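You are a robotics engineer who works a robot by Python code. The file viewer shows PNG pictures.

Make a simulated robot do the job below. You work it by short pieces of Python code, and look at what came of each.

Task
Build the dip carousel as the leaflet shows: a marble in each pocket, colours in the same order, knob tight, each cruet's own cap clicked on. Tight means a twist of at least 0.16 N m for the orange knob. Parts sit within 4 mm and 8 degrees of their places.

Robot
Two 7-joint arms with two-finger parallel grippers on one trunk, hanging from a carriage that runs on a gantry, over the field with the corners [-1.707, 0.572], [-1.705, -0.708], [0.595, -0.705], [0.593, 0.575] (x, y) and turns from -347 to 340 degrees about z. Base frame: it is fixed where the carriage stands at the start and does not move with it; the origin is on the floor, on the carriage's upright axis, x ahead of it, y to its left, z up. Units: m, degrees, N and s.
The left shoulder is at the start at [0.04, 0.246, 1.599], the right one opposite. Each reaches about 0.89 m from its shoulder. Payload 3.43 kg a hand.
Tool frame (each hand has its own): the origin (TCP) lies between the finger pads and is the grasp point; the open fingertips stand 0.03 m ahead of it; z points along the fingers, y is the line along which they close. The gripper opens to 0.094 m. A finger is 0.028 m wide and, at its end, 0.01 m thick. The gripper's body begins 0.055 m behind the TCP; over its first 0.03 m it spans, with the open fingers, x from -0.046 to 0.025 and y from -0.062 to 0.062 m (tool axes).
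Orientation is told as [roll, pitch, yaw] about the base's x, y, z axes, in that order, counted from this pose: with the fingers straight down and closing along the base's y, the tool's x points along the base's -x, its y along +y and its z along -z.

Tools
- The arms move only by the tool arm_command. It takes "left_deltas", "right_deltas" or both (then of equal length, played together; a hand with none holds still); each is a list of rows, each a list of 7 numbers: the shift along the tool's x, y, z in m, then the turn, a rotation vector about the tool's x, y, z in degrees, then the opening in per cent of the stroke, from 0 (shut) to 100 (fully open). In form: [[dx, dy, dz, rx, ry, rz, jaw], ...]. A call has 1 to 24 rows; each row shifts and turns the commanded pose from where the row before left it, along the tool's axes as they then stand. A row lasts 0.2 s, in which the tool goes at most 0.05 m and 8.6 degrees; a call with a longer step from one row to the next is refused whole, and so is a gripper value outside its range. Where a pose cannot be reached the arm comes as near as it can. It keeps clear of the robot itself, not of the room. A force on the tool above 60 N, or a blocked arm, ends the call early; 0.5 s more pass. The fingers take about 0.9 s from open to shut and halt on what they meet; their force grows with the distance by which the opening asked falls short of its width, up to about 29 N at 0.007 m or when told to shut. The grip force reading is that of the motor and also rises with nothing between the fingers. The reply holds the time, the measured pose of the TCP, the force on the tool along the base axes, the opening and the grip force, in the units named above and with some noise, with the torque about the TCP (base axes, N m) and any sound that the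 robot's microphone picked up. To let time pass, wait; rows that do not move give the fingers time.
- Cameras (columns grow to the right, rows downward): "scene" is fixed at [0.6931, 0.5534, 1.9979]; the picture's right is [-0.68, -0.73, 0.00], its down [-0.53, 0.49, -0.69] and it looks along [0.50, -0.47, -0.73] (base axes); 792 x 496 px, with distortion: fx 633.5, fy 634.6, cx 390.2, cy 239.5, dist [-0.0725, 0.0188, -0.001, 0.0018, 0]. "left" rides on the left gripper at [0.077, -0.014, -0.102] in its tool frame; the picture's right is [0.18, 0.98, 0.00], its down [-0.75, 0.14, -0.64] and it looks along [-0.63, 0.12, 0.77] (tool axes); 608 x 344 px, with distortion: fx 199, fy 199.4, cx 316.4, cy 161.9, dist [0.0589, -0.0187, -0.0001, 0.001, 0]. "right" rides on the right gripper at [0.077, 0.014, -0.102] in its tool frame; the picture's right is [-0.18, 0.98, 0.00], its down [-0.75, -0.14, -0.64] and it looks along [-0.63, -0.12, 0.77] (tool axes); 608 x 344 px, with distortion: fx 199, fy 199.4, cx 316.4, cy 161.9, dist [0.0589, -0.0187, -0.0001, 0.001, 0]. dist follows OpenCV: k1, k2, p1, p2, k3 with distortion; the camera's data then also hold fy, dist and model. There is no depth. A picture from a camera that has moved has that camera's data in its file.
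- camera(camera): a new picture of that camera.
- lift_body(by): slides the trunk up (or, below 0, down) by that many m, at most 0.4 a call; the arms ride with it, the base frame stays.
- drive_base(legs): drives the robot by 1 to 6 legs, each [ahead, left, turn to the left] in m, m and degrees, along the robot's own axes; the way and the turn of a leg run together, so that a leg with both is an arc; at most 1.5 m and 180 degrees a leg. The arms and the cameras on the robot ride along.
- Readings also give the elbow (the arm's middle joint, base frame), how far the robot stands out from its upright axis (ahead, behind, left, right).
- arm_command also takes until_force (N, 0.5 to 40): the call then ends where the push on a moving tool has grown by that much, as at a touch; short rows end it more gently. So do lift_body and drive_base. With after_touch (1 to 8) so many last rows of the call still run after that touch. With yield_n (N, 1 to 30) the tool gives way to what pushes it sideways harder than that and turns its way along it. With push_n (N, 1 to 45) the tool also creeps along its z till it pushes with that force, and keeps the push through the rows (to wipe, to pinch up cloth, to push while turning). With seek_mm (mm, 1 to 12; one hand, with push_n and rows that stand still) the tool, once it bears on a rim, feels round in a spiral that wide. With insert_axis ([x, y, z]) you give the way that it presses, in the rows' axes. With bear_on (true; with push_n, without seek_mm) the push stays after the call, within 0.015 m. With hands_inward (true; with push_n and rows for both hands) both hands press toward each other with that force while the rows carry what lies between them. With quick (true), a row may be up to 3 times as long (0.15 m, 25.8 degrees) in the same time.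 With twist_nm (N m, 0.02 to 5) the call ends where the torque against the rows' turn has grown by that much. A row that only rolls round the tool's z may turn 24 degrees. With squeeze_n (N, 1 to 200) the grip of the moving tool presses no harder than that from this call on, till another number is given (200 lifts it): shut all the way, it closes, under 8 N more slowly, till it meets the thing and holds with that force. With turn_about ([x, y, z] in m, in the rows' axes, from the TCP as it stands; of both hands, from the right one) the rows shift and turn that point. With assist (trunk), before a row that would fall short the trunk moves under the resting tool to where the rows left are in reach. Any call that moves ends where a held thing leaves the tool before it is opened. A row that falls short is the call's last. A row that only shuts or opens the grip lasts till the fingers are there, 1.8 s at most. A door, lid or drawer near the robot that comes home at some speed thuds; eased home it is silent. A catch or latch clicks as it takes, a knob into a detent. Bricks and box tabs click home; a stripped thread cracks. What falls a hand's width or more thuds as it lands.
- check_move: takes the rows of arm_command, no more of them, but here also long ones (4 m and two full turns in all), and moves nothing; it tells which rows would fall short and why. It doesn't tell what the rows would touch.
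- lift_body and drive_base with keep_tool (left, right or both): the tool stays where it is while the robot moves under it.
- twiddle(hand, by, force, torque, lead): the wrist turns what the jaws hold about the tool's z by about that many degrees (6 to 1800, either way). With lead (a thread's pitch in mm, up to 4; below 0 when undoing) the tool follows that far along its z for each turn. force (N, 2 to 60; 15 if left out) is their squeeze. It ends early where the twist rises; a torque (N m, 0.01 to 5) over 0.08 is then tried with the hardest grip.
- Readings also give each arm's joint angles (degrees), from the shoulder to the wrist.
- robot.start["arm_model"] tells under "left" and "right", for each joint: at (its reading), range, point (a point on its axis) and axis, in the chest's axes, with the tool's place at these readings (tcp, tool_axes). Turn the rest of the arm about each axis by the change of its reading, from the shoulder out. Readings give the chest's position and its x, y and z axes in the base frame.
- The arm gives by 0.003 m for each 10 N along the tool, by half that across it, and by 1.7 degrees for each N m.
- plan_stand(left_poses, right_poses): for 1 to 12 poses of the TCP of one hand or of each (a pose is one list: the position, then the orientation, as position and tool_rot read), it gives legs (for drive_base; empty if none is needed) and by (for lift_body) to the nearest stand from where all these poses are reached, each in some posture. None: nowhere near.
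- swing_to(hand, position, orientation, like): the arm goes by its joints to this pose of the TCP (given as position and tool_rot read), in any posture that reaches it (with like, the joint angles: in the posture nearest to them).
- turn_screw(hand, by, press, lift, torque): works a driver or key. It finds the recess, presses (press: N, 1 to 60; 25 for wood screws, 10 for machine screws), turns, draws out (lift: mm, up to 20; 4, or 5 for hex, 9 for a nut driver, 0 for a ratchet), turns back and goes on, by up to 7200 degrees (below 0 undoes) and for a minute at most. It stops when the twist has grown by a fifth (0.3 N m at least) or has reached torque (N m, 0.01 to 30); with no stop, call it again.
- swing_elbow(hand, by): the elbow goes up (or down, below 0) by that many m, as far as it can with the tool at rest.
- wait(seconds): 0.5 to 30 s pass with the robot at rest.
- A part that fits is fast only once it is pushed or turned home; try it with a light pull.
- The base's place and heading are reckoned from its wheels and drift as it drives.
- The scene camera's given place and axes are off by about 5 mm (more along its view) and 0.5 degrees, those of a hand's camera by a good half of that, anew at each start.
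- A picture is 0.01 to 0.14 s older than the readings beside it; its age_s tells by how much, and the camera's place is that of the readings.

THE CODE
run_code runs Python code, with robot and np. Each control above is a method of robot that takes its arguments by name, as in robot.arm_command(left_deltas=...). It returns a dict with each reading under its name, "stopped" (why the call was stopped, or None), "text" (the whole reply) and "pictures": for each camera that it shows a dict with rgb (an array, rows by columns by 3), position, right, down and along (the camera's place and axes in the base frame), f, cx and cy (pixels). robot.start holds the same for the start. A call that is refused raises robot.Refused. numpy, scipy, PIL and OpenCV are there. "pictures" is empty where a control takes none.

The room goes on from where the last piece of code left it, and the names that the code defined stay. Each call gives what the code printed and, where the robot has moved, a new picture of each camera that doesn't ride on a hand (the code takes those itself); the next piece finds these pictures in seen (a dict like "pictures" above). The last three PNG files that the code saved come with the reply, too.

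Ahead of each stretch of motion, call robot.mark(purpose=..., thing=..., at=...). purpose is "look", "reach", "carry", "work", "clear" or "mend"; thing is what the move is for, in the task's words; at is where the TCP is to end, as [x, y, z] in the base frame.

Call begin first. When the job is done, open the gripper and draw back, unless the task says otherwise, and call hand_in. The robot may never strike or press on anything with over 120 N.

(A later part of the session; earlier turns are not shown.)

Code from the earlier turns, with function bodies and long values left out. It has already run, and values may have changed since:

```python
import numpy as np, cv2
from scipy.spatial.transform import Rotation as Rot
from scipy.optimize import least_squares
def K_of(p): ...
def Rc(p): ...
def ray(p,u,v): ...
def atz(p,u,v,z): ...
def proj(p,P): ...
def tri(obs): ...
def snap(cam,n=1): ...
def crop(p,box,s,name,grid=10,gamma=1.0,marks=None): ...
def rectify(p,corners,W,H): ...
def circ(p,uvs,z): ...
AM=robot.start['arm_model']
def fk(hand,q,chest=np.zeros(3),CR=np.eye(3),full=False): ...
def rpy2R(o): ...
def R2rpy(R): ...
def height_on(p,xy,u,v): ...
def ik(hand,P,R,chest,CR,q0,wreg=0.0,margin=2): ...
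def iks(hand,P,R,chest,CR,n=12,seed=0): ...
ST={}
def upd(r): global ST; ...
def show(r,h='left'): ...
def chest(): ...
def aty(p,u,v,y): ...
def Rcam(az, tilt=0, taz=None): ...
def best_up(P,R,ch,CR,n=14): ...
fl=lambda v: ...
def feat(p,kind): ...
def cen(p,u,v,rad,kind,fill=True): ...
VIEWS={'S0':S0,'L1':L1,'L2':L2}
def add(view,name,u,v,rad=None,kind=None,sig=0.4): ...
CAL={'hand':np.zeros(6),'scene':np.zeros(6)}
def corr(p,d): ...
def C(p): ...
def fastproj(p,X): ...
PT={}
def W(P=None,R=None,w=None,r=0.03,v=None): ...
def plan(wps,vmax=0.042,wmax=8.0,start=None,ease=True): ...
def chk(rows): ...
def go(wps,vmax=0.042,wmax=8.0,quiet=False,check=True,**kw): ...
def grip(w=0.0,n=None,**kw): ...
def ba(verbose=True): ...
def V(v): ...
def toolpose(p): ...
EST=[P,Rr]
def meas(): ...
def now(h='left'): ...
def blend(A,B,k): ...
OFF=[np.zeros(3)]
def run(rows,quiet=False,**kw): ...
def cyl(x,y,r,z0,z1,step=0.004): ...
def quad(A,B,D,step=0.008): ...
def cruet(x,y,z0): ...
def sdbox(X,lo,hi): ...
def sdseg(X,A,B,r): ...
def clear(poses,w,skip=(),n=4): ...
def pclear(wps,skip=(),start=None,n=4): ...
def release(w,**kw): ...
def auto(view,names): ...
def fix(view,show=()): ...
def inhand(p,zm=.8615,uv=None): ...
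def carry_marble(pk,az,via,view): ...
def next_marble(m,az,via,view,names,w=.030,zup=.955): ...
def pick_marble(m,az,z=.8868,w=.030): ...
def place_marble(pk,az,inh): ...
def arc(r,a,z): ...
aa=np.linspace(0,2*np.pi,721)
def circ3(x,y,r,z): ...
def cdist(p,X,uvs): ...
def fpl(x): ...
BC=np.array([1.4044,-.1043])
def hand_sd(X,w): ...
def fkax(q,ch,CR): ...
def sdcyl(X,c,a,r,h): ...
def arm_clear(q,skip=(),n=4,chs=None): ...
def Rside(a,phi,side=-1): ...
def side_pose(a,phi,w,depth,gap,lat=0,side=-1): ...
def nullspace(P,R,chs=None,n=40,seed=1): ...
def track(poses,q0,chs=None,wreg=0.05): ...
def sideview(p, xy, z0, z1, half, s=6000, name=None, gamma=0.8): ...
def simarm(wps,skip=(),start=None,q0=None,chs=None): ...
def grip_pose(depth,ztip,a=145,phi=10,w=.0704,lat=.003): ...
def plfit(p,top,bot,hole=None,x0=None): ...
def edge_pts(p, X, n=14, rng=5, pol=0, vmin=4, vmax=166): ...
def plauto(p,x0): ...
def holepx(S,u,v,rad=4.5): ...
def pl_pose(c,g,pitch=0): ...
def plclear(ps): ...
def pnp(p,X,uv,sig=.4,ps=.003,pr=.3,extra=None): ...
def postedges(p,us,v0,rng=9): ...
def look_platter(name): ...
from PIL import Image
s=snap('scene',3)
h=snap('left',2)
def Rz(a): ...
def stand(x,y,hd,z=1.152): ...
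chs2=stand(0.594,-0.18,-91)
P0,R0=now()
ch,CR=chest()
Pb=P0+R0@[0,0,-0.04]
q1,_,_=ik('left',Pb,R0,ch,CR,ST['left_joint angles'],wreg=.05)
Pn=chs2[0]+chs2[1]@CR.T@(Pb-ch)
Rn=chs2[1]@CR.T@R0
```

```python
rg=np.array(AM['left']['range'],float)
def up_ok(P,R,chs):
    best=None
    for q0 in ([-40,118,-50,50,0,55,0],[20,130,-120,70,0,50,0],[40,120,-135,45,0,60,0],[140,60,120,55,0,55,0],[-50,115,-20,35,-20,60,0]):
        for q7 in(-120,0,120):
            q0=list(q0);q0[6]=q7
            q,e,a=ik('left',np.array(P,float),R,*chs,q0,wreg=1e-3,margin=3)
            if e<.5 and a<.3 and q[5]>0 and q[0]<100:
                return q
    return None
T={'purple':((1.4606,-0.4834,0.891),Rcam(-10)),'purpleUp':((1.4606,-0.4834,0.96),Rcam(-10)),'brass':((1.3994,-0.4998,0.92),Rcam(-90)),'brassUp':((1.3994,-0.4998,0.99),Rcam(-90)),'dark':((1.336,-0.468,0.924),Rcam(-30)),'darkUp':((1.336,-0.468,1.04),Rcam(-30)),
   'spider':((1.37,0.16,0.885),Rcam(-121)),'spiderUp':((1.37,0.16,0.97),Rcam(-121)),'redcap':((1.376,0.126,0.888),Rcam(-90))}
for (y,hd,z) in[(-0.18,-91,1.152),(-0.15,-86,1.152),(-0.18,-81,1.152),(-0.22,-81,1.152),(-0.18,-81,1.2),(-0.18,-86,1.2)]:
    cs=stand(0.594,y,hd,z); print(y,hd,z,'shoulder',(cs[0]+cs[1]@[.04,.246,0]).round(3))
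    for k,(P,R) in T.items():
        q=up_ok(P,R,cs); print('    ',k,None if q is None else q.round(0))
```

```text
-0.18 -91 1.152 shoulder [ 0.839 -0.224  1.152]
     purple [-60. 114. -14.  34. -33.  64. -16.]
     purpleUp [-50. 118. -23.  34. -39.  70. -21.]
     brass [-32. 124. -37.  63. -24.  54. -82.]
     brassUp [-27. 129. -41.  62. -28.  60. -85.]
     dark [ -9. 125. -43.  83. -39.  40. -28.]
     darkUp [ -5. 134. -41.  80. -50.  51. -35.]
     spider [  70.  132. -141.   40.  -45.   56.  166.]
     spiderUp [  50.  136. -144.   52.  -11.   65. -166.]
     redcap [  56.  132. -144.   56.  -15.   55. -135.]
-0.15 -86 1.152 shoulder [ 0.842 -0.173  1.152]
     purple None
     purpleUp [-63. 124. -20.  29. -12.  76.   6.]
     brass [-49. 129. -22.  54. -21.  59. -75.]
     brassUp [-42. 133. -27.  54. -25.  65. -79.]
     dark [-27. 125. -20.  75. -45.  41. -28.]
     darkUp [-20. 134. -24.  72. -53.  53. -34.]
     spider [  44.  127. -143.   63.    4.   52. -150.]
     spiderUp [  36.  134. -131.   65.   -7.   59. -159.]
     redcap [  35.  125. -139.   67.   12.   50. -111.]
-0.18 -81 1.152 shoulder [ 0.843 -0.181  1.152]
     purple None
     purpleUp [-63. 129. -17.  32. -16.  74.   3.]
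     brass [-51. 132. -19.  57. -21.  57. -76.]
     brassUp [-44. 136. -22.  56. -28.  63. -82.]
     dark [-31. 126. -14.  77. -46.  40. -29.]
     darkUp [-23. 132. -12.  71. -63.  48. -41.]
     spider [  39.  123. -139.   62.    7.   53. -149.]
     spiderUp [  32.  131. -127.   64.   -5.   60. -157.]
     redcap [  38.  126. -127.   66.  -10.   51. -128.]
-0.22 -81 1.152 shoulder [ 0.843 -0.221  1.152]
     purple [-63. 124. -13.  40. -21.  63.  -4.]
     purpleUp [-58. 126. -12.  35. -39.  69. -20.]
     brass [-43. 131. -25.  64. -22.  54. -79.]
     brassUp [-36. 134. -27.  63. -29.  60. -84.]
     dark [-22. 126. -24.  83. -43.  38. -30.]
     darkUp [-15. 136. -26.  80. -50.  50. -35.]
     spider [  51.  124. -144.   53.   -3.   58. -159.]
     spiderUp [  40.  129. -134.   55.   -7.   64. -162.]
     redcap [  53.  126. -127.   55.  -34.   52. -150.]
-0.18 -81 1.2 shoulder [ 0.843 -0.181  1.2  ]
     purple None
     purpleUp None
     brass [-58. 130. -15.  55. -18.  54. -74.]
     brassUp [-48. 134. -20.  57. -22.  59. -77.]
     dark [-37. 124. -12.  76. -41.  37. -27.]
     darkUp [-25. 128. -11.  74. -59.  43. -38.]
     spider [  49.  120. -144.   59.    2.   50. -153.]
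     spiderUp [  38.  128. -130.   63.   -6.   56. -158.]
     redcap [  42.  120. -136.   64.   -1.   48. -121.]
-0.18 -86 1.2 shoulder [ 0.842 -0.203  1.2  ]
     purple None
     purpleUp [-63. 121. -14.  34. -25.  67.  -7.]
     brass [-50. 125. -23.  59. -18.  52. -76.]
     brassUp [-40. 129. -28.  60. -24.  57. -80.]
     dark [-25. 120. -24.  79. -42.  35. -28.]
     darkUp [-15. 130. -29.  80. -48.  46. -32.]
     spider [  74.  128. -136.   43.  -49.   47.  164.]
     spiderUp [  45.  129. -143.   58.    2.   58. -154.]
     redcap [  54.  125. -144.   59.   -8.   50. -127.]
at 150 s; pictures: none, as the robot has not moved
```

```python
P0,R0=now()
Pb=P0+np.array([-0.042,0,0.0])
robot.mark(purpose='clear',thing='platter',at=fl(Pb))
r=go([W(Pb,v=0.02)])
robot.mark(purpose='reach',thing='white cup',at=[1.451,-0.398,0.892])
r=upd(robot.drive_base(legs=[[0.131,-0.0195,-3]])); print(r['text'])
```

```text
t 151.6 stop None P [1.243, -0.1012, 0.8914] rot [-90.4, -0.4, 89.6] F [0.6, -0.2, 0.1] T [0.0, -0.03, 0.02] w 0.021 ff 0.1 q [12.7, 107.2, -86.5, 133.4, -19.3, -115.1, -89.1] chest [0.5947, -0.0795, 1.1508]
  >> ["left joints allow a turn about the tool's z of: [80.0, -40.0]"]
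   est [ 1.2433 -0.1024  0.8895] reading-expected mm [-1.8  0.6 -1.9]
t: 153.2
left_position: [1.2393, -0.2715, 0.8918]
left_tool_rot: [-90.3, -0.5, 86.8]
left_force: [0.5, 0.3, 0.3]
left_torque: [-0.02, -0.01, 0.02]
left_gripper_width: 0.021
left_finger_force: 0.0
left_joint angles: [12.8, 107.2, -86.7, 133.4, -19.5, -115.1, -88.9]
left_elbow: [1.1706, -0.1836, 1.2188]
right_position: [0.4298, -1.0089, 1.1758]
right_tool_rot: [0.2, -42.0, -84.2]
right_force: [-0.9, -0.5, -1.0]
right_torque: [0.01, -0.01, 0.0]
right_gripper_width: 0.094
right_finger_force: 0.1
right_joint angles: [71.7, 0.0, -0.4, 65.3, 1.9, -94.9, -1.2]
right_elbow: [0.3887, -0.6131, 1.0732]
trunk travel left (down, up): [-0.304, 0.477]
robot x, y, heading: [0.5884, -0.2175, -83.9]
stands out: [0.8, 0.094, 0.669, 0.308]
chest position: [0.5937, -0.2177, 1.1503]
chest axes: [[0.106, -0.9944, 0.0006], [0.9944, 0.106, -0.0001], [0.0001, 0.0007, 1.0]]
at 153 s; pictures: scene
```

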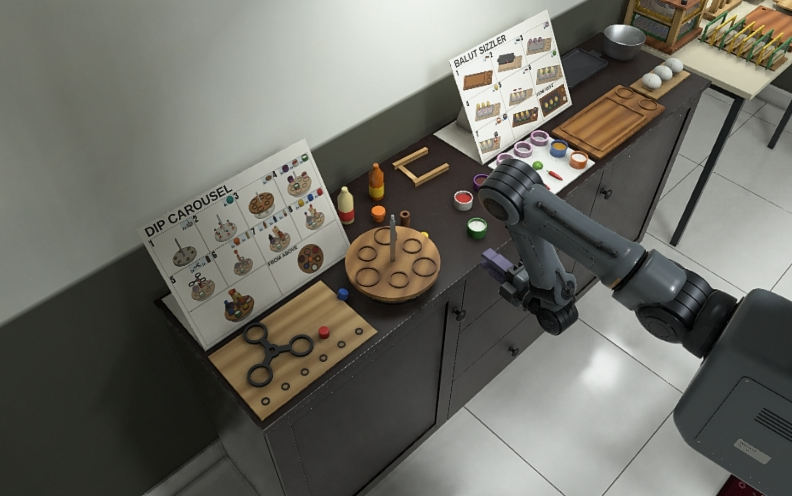

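```python
OFF[0]=np.array([0.0015,0.0003,-0.0014]); M=meas(); EST[:]=[M[0]+OFF[0],M[1]]
sA=snap('scene',6); SA=corr(sA,CAL['scene'])
print(len(aa))
def seatmarks(S,a0,zr=0.901,rc=0.027,rs=0.0215):
    out=[]
    for k in range(3):
        c=arc(.0755,a0+120*k,0); out.append(circ3(c[0],c[1],rc,zr)[::len(aa)//16])
        c=arc(.062,a0+60+120*k,0); out.append(circ3(c[0],c[1],rs,zr)[::len(aa)//16])
    out.append(circ3(BC[0],BC[1],.11,.897)[::len(aa)//48])
    return fastproj(S,np.vstack(out))
crop(sA,(335,205,450,310),9,'a.png',marks=seatmarks(SA,-30))
wps=[W((1.262,-0.28,0.935),Rot.from_rotvec(np.radians(-20)*now()[1][:,0]).as_matrix()@now()[1],.03),W((1.38,-0.35,0.985),Rcam(-100,32,175),.06,r=.05),W((1.451,-0.398,0.945),Rcam(-105),.072)]
tr=simarm(wps)
for t in tr[::2]: print(t[0].round(0),round(t[1],1))
print(pclear(wps)); rows,_=plan(wps); print(len(rows),chk(rows))
```

```text
721
arm (0.1732, 'cr_blue', 'j6', 11) max err 0.1 end q [ -29.  114.  -20.   48.  -63.   49. -139.]
[  14.  111.  -86.  135.  -19. -110.  -90.] 0.0
[ 19. 124. -85. 141. -18. -90. -96.] 0.0
[ 42. 131. -84. 139. -44. -67. -94.] 0.1
[  44.  133.  -75.  132.  -49.  -44. -100.] 0.0
[  44.  131.  -68.  120.  -54.  -24. -106.] 0.0
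[  41.  125.  -61.  105.  -59.   -7. -114.] 0.0
[  34.  117.  -53.   88.  -66.    6. -125.] 0.0
[  11.  109.  -32.   64.  -74.   20. -139.] 0.1
[ -29.  114.  -20.   48.  -63.   49. -139.] 0.0
[(0.0402, 'white', 'tip', 25), (0.0433, 'green', 'tip', 11), (0.0567, 'purple', 'tip', 25), (0.0723, 'cr_blue', 'finger', 24)]
13 every row is in reach
at 153 s; pictures: scene, a.png
```

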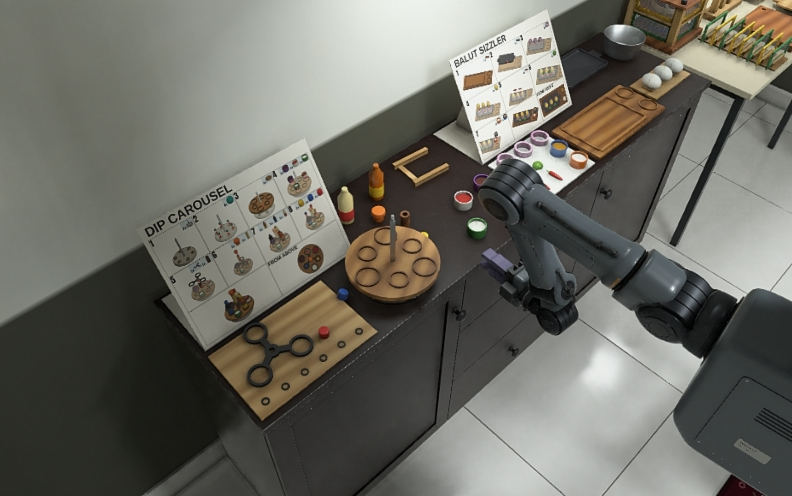

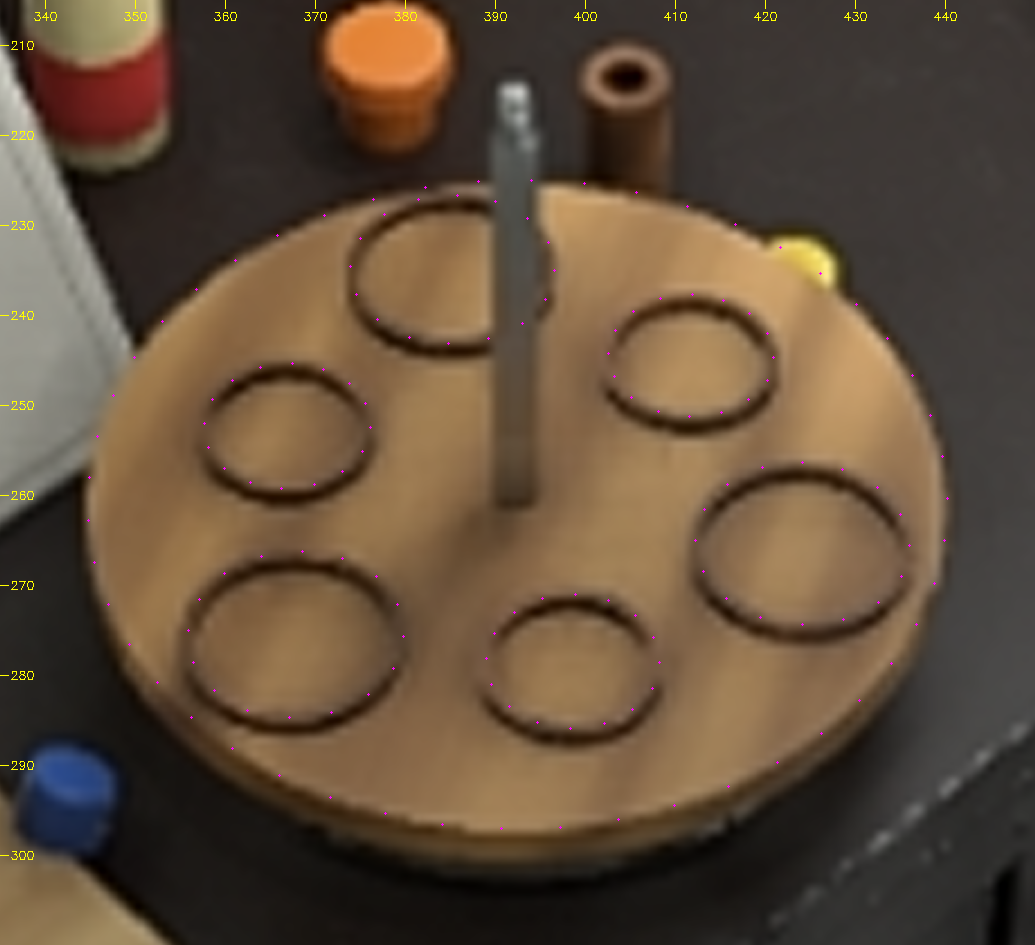

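```python
r=run(rows)
h=snap('left',4); VIEWS['L31']=h; H=C(h)
names=['white','green','purple','brass','brown2','yelcap','knob','posttop','cr_blue2','cr_yel','cr_red']
uv=fastproj(H,np.array([PT[n] for n in names])); print(dict(zip(names,uv.round(1).tolist())))
crop(h,(0,0,608,344),2.5,'h.png',grid=50,marks=uv)
```

```text
t 157.7 stop None P [1.4506, -0.3995, 0.9468] rot [0.2, 0.1, 74.7] F [-0.1, -0.1, -0.3] T [0.01, 0.01, -0.03] w 0.0717 ff 0.1 q [-42.7, 110.1, 3.1, 35.1, -77.7, 42.2, -153.3] chest [0.5928, -0.2159, 1.1545]
  >> ["left joints allow a turn about the tool's z of: [150.0, -330.0]"]
   est [ 1.4513 -0.3984  0.9451] reading-expected mm [ 1.1 -1.2  0.4]
{'white': [315.8, 107.8], 'green': [406.7, 142.6], 'purple': [288.2, -23.6], 'brass': [425.5, -104.9], 'brown2': [294.3, 232.6], 'yelcap': [337.7, 208.0], 'knob': [253.5, 231.1], 'posttop': [378.6, 401.6], 'cr_blue2': [628.4, -9.1], 'cr_yel': [160.4, 276.3], 'cr_red': [215.7, 308.6]}
at 158 s; pictures: scene, h.png
```

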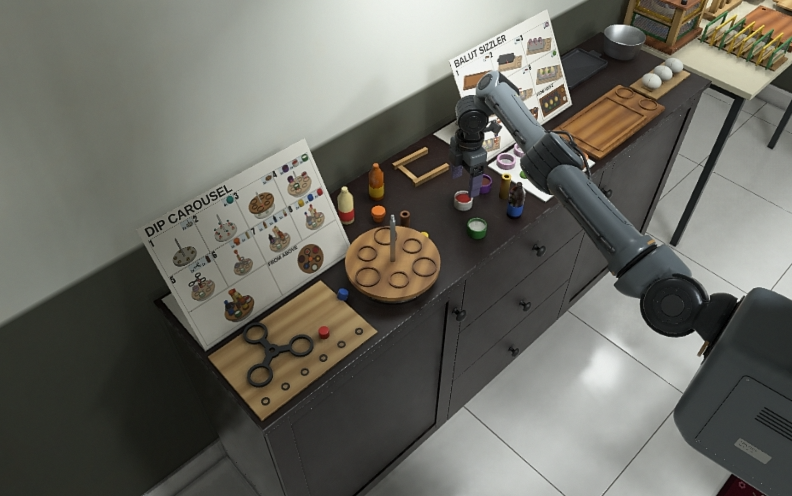

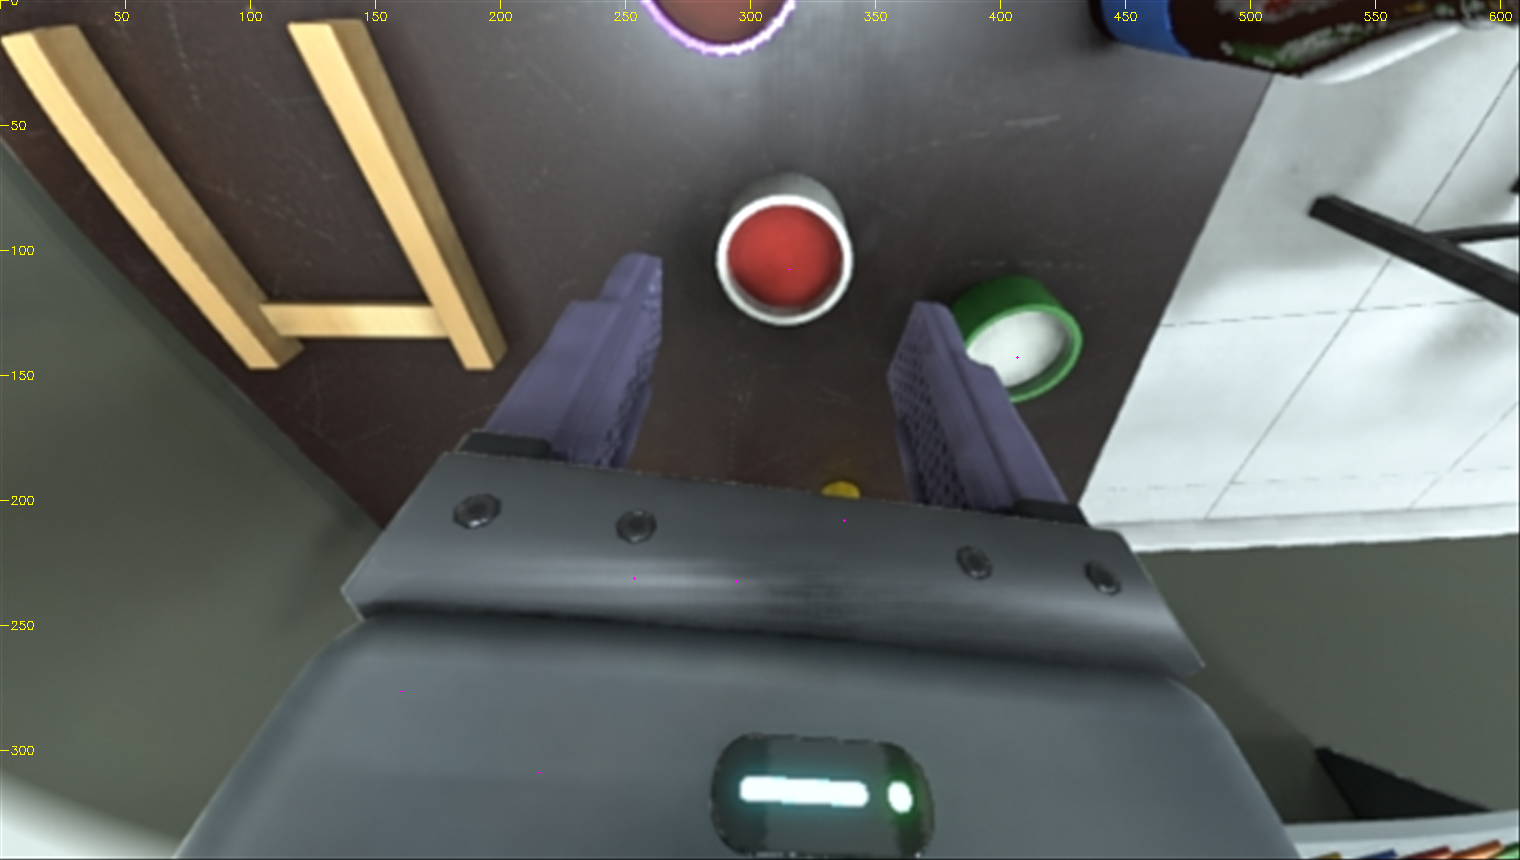

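```python
from scipy.ndimage import map_coordinates, gaussian_filter
def edgepts(p,x,y,r,z,angs,sign,ch=None,rng=4.0,img=None):
    # sign=+1: brighter inside the circle, -1: darker inside
    a=p['rgb'].astype(float); g=img if img is not None else (a.mean(2) if ch is None else a@np.array(ch,float))
    g=gaussian_filter(g,0.5); out=[]
    for t in np.radians(angs):
        d=np.array([np.cos(t),np.sin(t),0]); e=np.array([-d[1],d[0],0]); c=np.array([x,y,z])
        u0,u1,u2=fastproj(p,np.array([c+r*d,c+r*d+1e-3*e,c+(r+1e-3)*d]))
        tg=(u1-u0)/np.linalg.norm(u1-u0); n=np.array([tg[1],-tg[0]]); n*=np.sign(n@(u2-u0))
        s=np.arange(-rng,rng+.01,.1); U=u0+s[:,None]*n
        if U.min()<0 or U[:,0].max()>g.shape[1]-1 or U[:,1].max()>g.shape[0]-1: continue
        v=map_coordinates(g,[U[:,1],U[:,0]],order=3); dv=-sign*np.gradient(v); i=np.argmax(dv)
        if 0<i<len(s)-1: out.append(np.r_[U[i],dv[i]*10])
    return np.array(out)
def fitcirc(p,x,y,r,z,angs,sign,ch=None,rng=4.0,fixr=False,it=2,img=None,verbose=True):
    for k in range(it):
        E=edgepts(p,x,y,r,z,angs,sign,ch,rng if k==0 else min(rng,2.0),img)
        X=np.array([atz(p,u,v,z) for u,v,_ in E])
        f=lambda a:np.hypot(X[:,0]-a[0],X[:,1]-a[1])-(r if fixr else a[2])
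        s=least_squares(f,[x,y,r],loss='soft_l1',f_scale=.0003,x_scale=1e-3); x,y=s.x[:2]; r=r if fixr else s.x[2]
    if verbose: print('circle',round(x,4),round(y,4),'r',round(r,4),'n',len(E),'rms mm',round(1000*np.sqrt(np.mean(s.fun**2)),2))
    return x,y,r,E[:,:2]
c0=atz(H,314,103.5,.873); print(c0)
xw,yw,rw,Ew=fitcirc(H,c0[0],c0[1],.0255,.873,np.arange(-20,200,8),1)
c1=atz(H,405.5,138,.873); print(c1)
xg,yg,rgn,Eg=fitcirc(H,c1[0],c1[1],.0255,.873,np.arange(100,240,6),1,ch=[-1,2,-1],fixr=True)
d=np.array([xw,yw])-PT['white'][:2]
xp,yp,rp,Ep=fitcirc(H,PT['purple'][0]+d[0],PT['purple'][1]+d[1],.0255,.873,np.arange(10,150,5),1,fixr=True)
print(d,np.array([xg,yg])-PT['green'][:2],np.array([xp,yp])-PT['purple'][:2])
crop(h,(250,0,450,170),6,'a.png',marks=np.vstack([Ew,Eg,Ep,fastproj(H,circ3(xw,yw,rw,.847)[::30]),fastproj(H,circ3(xg,yg,rw,.847)[::30])]))
print(toolpose(H)[0],meas()[0])
```

```text
[ 1.4522 -0.4014  0.873 ]
circle 1.4527 -0.399 r 0.0243 n 28 rms mm 0.09
[ 1.3635 -0.3564  0.873 ]
circle 1.3622 -0.3499 r 0.0255 n 24 rms mm 0.27
circle 1.4616 -0.487 r 0.0255 n 21 rms mm 0.27
[ 0.0017 -0.0016] [0.0013 0.0003] [ 0.001  -0.0036]
[ 1.4525 -0.3999  0.9452] [ 1.4506 -0.3995  0.9468]
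at 158 s; pictures: a.png
```

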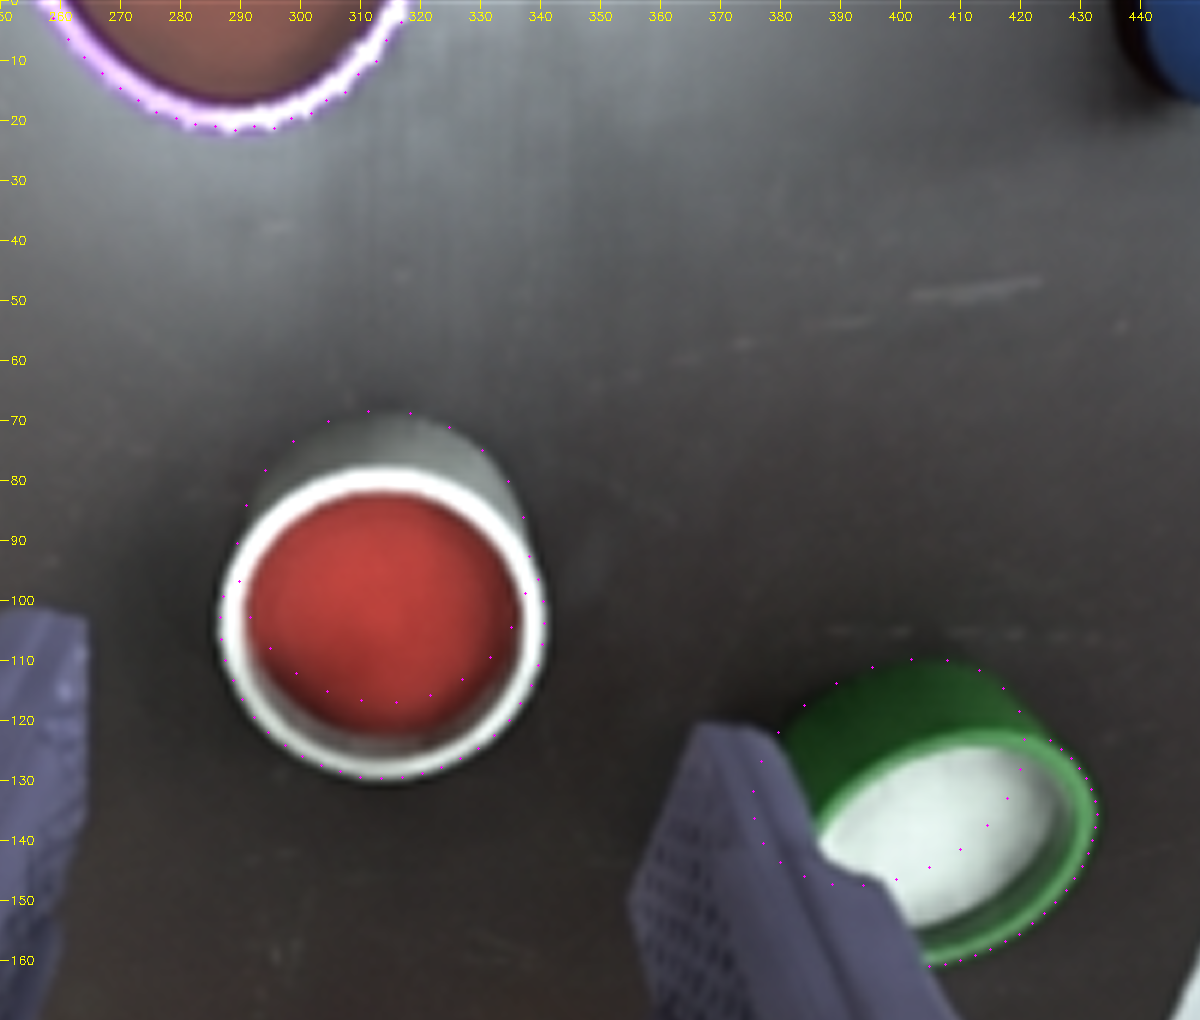

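```python
Pt,Rt=toolpose(H); EST[:]=[Pt,blend((Pt,Rt),meas(),.5)[1]]; OFF[0]=np.array([0.0017,-0.0001,-0.0015])
r=go([W((xw,yw,0.8885),Rcam(-105),.066,v=0.028)])
h=snap('left',2); H=C(h); print(toolpose(H)[0])
x,y,rr,E=fitcirc(H,xw,yw,.0243,.873,np.arange(-160,-50,5),1,fixr=True,rng=6)
crop(h,(200,40,440,220),4,'a.png',marks=np.vstack([E,fastproj(H,circ3(xw,yw,rw,.873)[::30])]),grid=20)
```

```text
t 159.1 stop None P [1.4528, -0.3977, 0.8894] rot [-0.2, 0.0, 75.2] F [-0.7, 0.3, -0.3] T [-0.01, -0.01, 0.0] w 0.0658 ff 0.0 q [-41.6, 107.4, -3.0, 43.1, -65.1, 41.5, -141.9] chest [0.5929, -0.2172, 1.1532]
  >> ["left joints allow a turn about the tool's z of: [130.0, -330.0]"]
   est [ 1.4532 -0.3986  0.8883] reading-expected mm [ 1.8  1.2 -0.6]
[ 1.4533 -0.3974  0.8897]
circle 1.4521 -0.3969 r 0.0243 n 22 rms mm 0.08
at 159 s; pictures: scene, a.png
```

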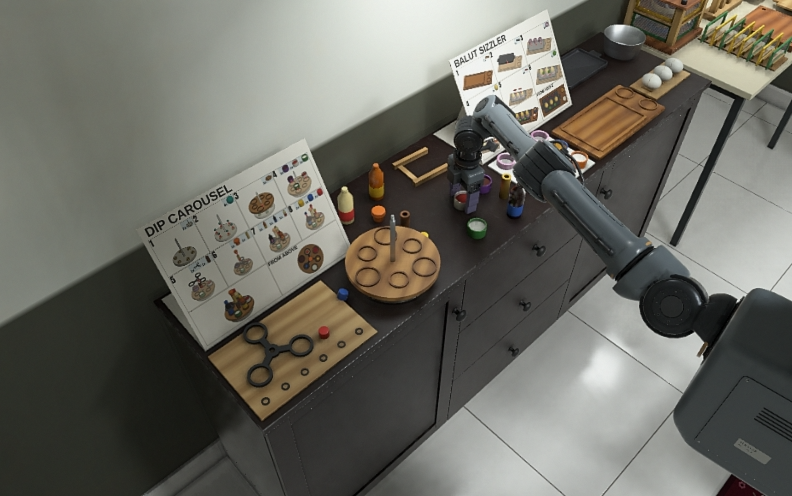

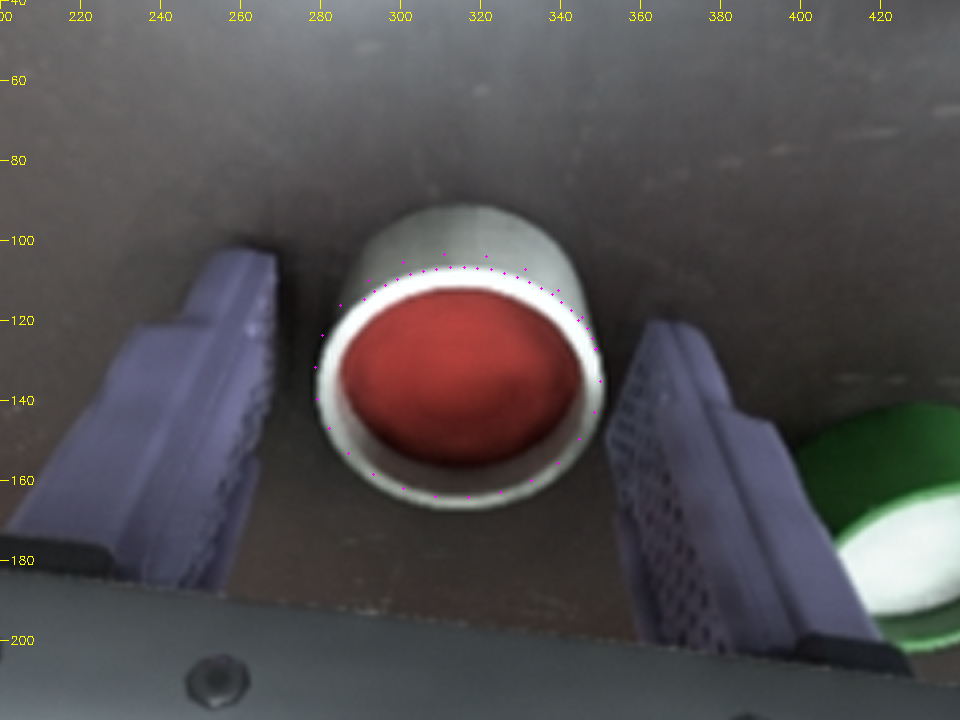

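```python
r=grip(0,10)
print(ST['left_gripper_width'])
assert 0.043<ST['left_gripper_width']<0.051
hg=snap('left',2)
D=np.array([0.0014,-0.002,0])
tgt=np.array(arc(.0755,-150,0.966))+D
wps=[W((now()[0][0]-.003,now()[0][1]+.005,0.94),r=.03),W((1.39,-0.26,0.975),Rcam(-115),r=.06),W(tgt,Rcam(-125))]
print(pclear(wps,skip=('white',))); simarm(wps,skip=('white',))
robot.mark(purpose='carry',thing='white cup',at=fl(tgt-[0,0,.028]))
r=go(wps,vmax=.036)
h=snap('left',4); VIEWS['L32']=h; H=C(h); print(toolpose(H)[0])
BC0=np.array(BC,float).copy()
crop(h,(130,0,500,240),4,'a.png',marks=seatmarks(corr(H,np.r_[-D,0,0,0]) if False else H,-30),grid=20)
```

```text
t 160.9 stop None P [1.4528, -0.3978, 0.8894] rot [-0.2, 0.0, 75.2] F [0.4, -0.3, -0.2] T [0.06, 0.0, 0.03] w 0.0476 ff 7.9 q [-41.6, 107.4, -3.0, 43.0, -65.1, 41.6, -141.9] chest [0.5929, -0.2172, 1.1532]
  >> ["left joints allow a turn about the tool's z of: [130.0, -330.0]"]
   est [ 1.4536 -0.3984  0.8882] reading-expected mm [ 1.3  0.7 -0.4]
0.0476
[(0.0175, 'post', 'body', 27), (0.033, 'platter', 'tip', 27), (0.0427, 'purple', 'finger', 0), (0.0536, 'green', 'tip', 8)]
arm (0.0995, 'post', 'j6', 13) max err 0.1 end q [  47.  138.  -82.   92.  -65.   29. -168.]
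t 163.5 stop None P [1.3343, -0.1454, 0.9692] rot [0.1, -0.2, 55.0] F [1.3, -0.5, -0.6] T [-0.02, 0.01, -0.04] w 0.0476 ff 8.0 q [41.4, 139.5, -82.6, 94.5, -58.6, 32.3, -164.3] chest [0.5937, -0.2178, 1.1516]
  >> ["left joints allow a turn about the tool's z of: [70.0, -340.0]"]
   est [ 1.3391 -0.1445  0.9665] reading-expected mm [-4.4 -1.4  1.7]
[ 1.3354 -0.1453  0.9679]
at 164 s; pictures: scene, a.png
```

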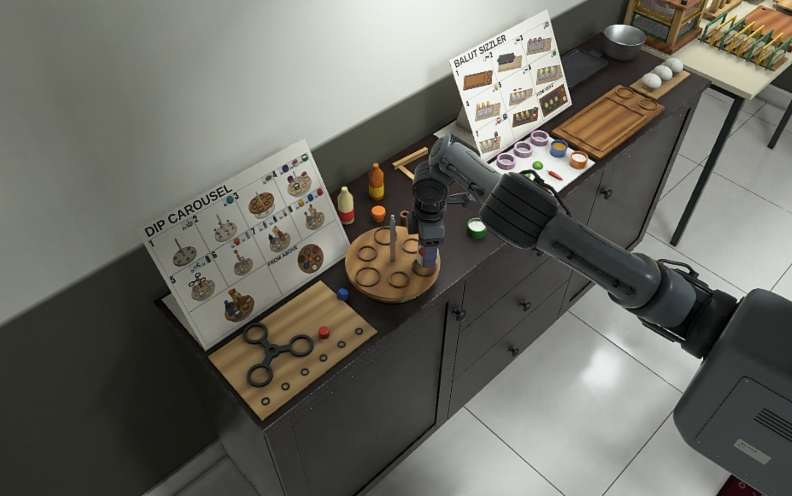

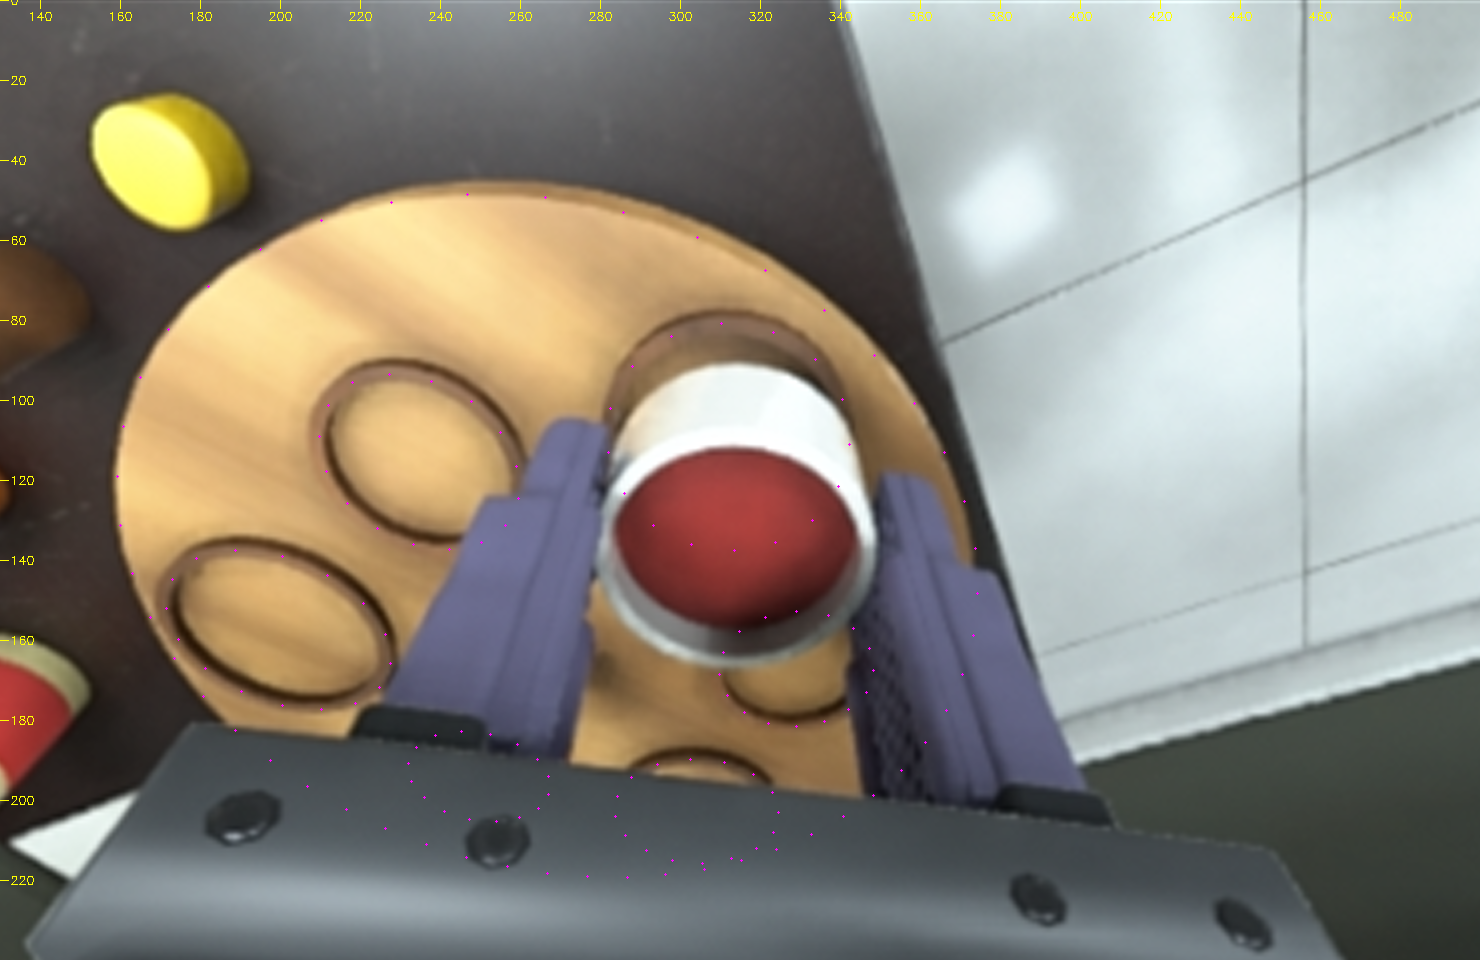

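```python
xP,yP,rP,EP=fitcirc(H,BC[0],BC[1],.110,.897,np.arange(-105,-10,3),1,rng=3)
xP,yP,rP,EP=fitcirc(H,BC[0],BC[1],.110,.897,np.r_[np.arange(-105,-10,3),np.arange(165,180,3)],1,rng=3)
c=arc(.062,-90,0)
print('small outer base');a=fitcirc(H,c[0],c[1],.0235,.897,np.arange(-200,-60,6),-1,rng=2)
print('small inner base');b=fitcirc(H,c[0],c[1],.0205,.897,np.arange(-20,80,6),1,rng=2.5)
print('small inner top');b2=fitcirc(H,c[0],c[1],.0205,.901,np.arange(-200,-60,6),1,rng=2)
c=arc(.0755,-30,0)
print('big outer base');a3=fitcirc(H,c[0],c[1],.0285,.897,np.arange(-200,-70,6),-1,rng=2)
print('big inner base');b3=fitcirc(H,c[0],c[1],.0255,.897,np.arange(-40,120,6),1,rng=2.5)
print('big inner top');b4=fitcirc(H,c[0],c[1],.0255,.901,np.arange(-200,-70,6),1,rng=2)
c=arc(.0755,-150,0)
print('target outer base');a5=fitcirc(H,c[0],c[1],.0285,.897,np.arange(-200,-50,6),-1,rng=2.5)
crop(h,(150,60,380,190),7,'a.png',marks=np.vstack([EP,a[3],b[3],b2[3],a3[3],b3[3],b4[3],a5[3]]),grid=20)
```

```text
circle 1.4039 -0.1033 r 0.1113 n 32 rms mm 0.26
circle 1.4049 -0.1046 r 0.1098 n 35 rms mm 0.23
small outer base
circle 1.4049 -0.1663 r 0.0236 n 24 rms mm 0.1
small inner base
circle 1.4049 -0.1666 r 0.0198 n 17 rms mm 0.08
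small inner top
circle 1.4042 -0.1667 r 0.0193 n 21 rms mm 0.35
big outer base
circle 1.4705 -0.1429 r 0.0283 n 22 rms mm 0.09
big inner base
circle 1.4708 -0.1428 r 0.0248 n 27 rms mm 0.14
big inner top
circle 1.4648 -0.1444 r 0.0227 n 21 rms mm 0.59
target outer base
circle 1.3392 -0.1422 r 0.0286 n 25 rms mm 0.17
at 164 s; pictures: a.png
```

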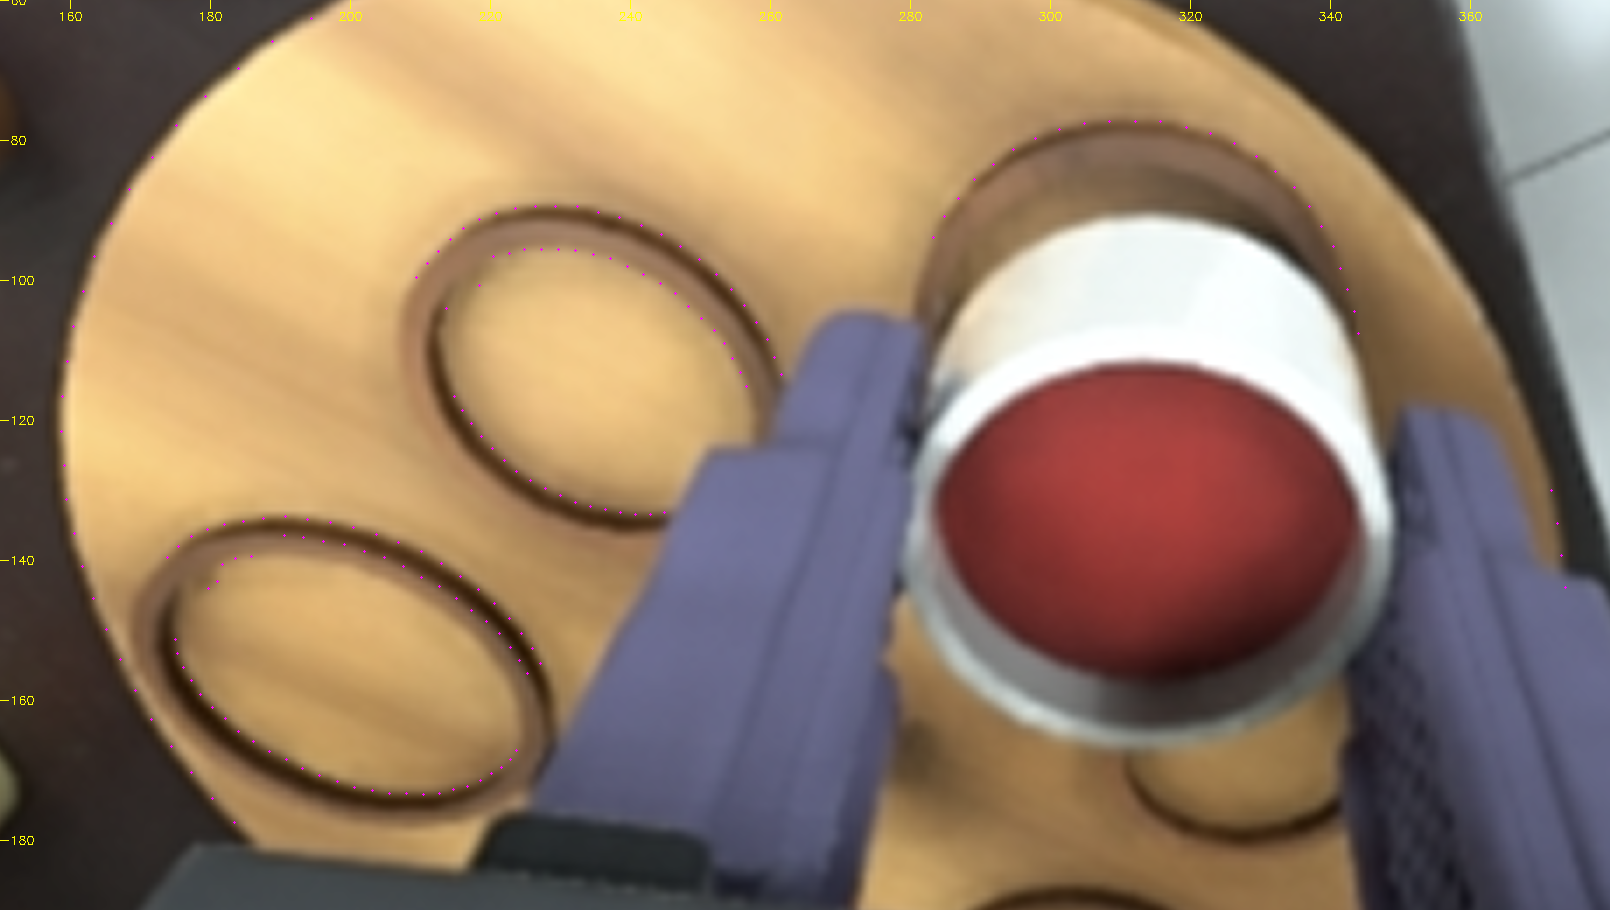

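```python
def cupfit(H,az,sign=1,ch=None,zf=-0.0427,zr=-0.0157,guess=None):
    Pt,Rt=toolpose(H); g=Pt if guess is None else guess
    f=fitcirc(H,g[0],g[1],.024,Pt[2]+zf,np.arange(az-60,az+61,5),sign,ch=ch,rng=3,fixr=True)
    t=fitcirc(H,g[0],g[1],.024,Pt[2]+zr,np.arange(az+120,az+241,5),sign,ch=ch,rng=3,fixr=True)
    print('foot in tool',(Rt.T@(np.r_[f[:2],Pt[2]+zf]-Pt)*1000).round(1),'rim in tool',(Rt.T@(np.r_[t[:2],Pt[2]+zr]-Pt)*1000).round(1))
    return f,t
f,t=cupfit(H,-125,ch=[0,0,1])
print(toolpose(H)[0],R2rpy(toolpose(H)[1]))
crop(h,(260,70,370,180),8,'a.png',marks=np.vstack([f[3],t[3]]),grid=20)
```

```text
circle 1.3354 -0.145 r 0.024 n 25 rms mm 0.1
circle 1.3352 -0.1443 r 0.024 n 25 rms mm 0.33
foot in tool [-0.   0.2 42.7] rim in tool [-0.7  0.7 15.7]
[ 1.3354 -0.1453  0.9679] [-0.0111 -0.2713 55.1778]
at 164 s; pictures: a.png
```

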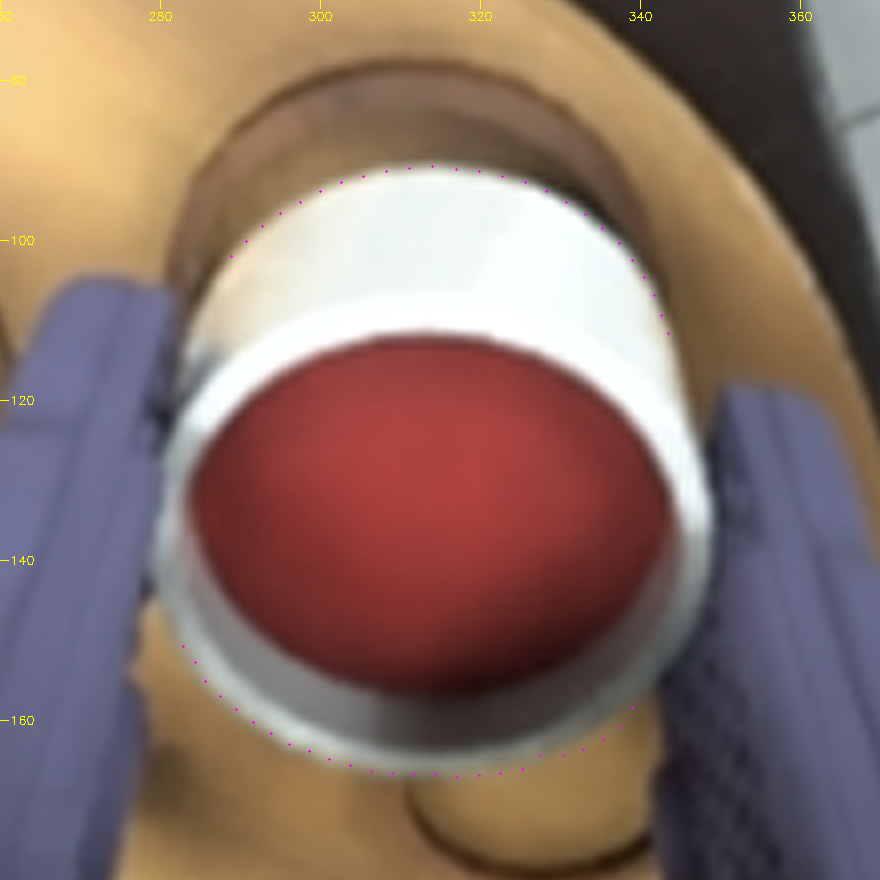

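```python
def step(d,v=0.015,**kw):
    P,R=now(); return go([W(P+np.array(d),v=v)],check=False,**kw)
r=step([0.001,0.002,-0.0185],v=.01)
def ringfit(H,c,az,r=.0284,span=60,rng=3): return fitcirc(H,c[0],c[1],r,.897,np.arange(az-span,az+span+1,5),-1,rng=rng,fixr=True)
h=snap('left',3); H=C(h); Pt,Rt=toolpose(H); print(Pt)
g=ringfit(H,(1.3392,-.1422),-125,span=55)
xP,yP,rP,EP=fitcirc(H,1.4049,-.1046,.110,.897,np.r_[np.arange(-105,-10,3),np.arange(165,180,3)],1,rng=3,fixr=True)
f,t=cupfit(H,-125,ch=[0,0,1])
print('ring - foot mm',(np.array(g[:2])-f[:2])*1000)
crop(h,(250,60,380,180),8,'a.png',marks=np.vstack([f[3],g[3],EP]),grid=20)
```

```text
t 164.4 stop None P [1.3387, -0.141, 0.9506] rot [0.1, -0.2, 55.1] F [-0.2, -0.1, -0.6] T [-0.01, -0.01, 0.0] w 0.0476 ff 8.3 q [42.4, 138.0, -84.9, 93.9, -57.0, 31.0, -164.0] chest [0.5936, -0.2178, 1.1516]
  >> ["left joints allow a turn about the tool's z of: [70.0, -340.0]"]
   est [ 1.3402 -0.1421  0.9483] reading-expected mm [0.3 1.4 1.1]
[ 1.3377 -0.1412  0.9484]
circle 1.3388 -0.1414 r 0.0284 n 23 rms mm 0.11
circle 1.4027 -0.1031 r 0.11 n 34 rms mm 0.31
circle 1.3376 -0.1407 r 0.024 n 25 rms mm 0.08
circle 1.3377 -0.1406 r 0.024 n 25 rms mm 0.14
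foot in tool [-0.1  0.2 42.7] rim in tool [-0.4  0.3 15.7]
ring - foot mm [ 1.2135 -0.6514]
at 164 s; pictures: scene, a.png
```

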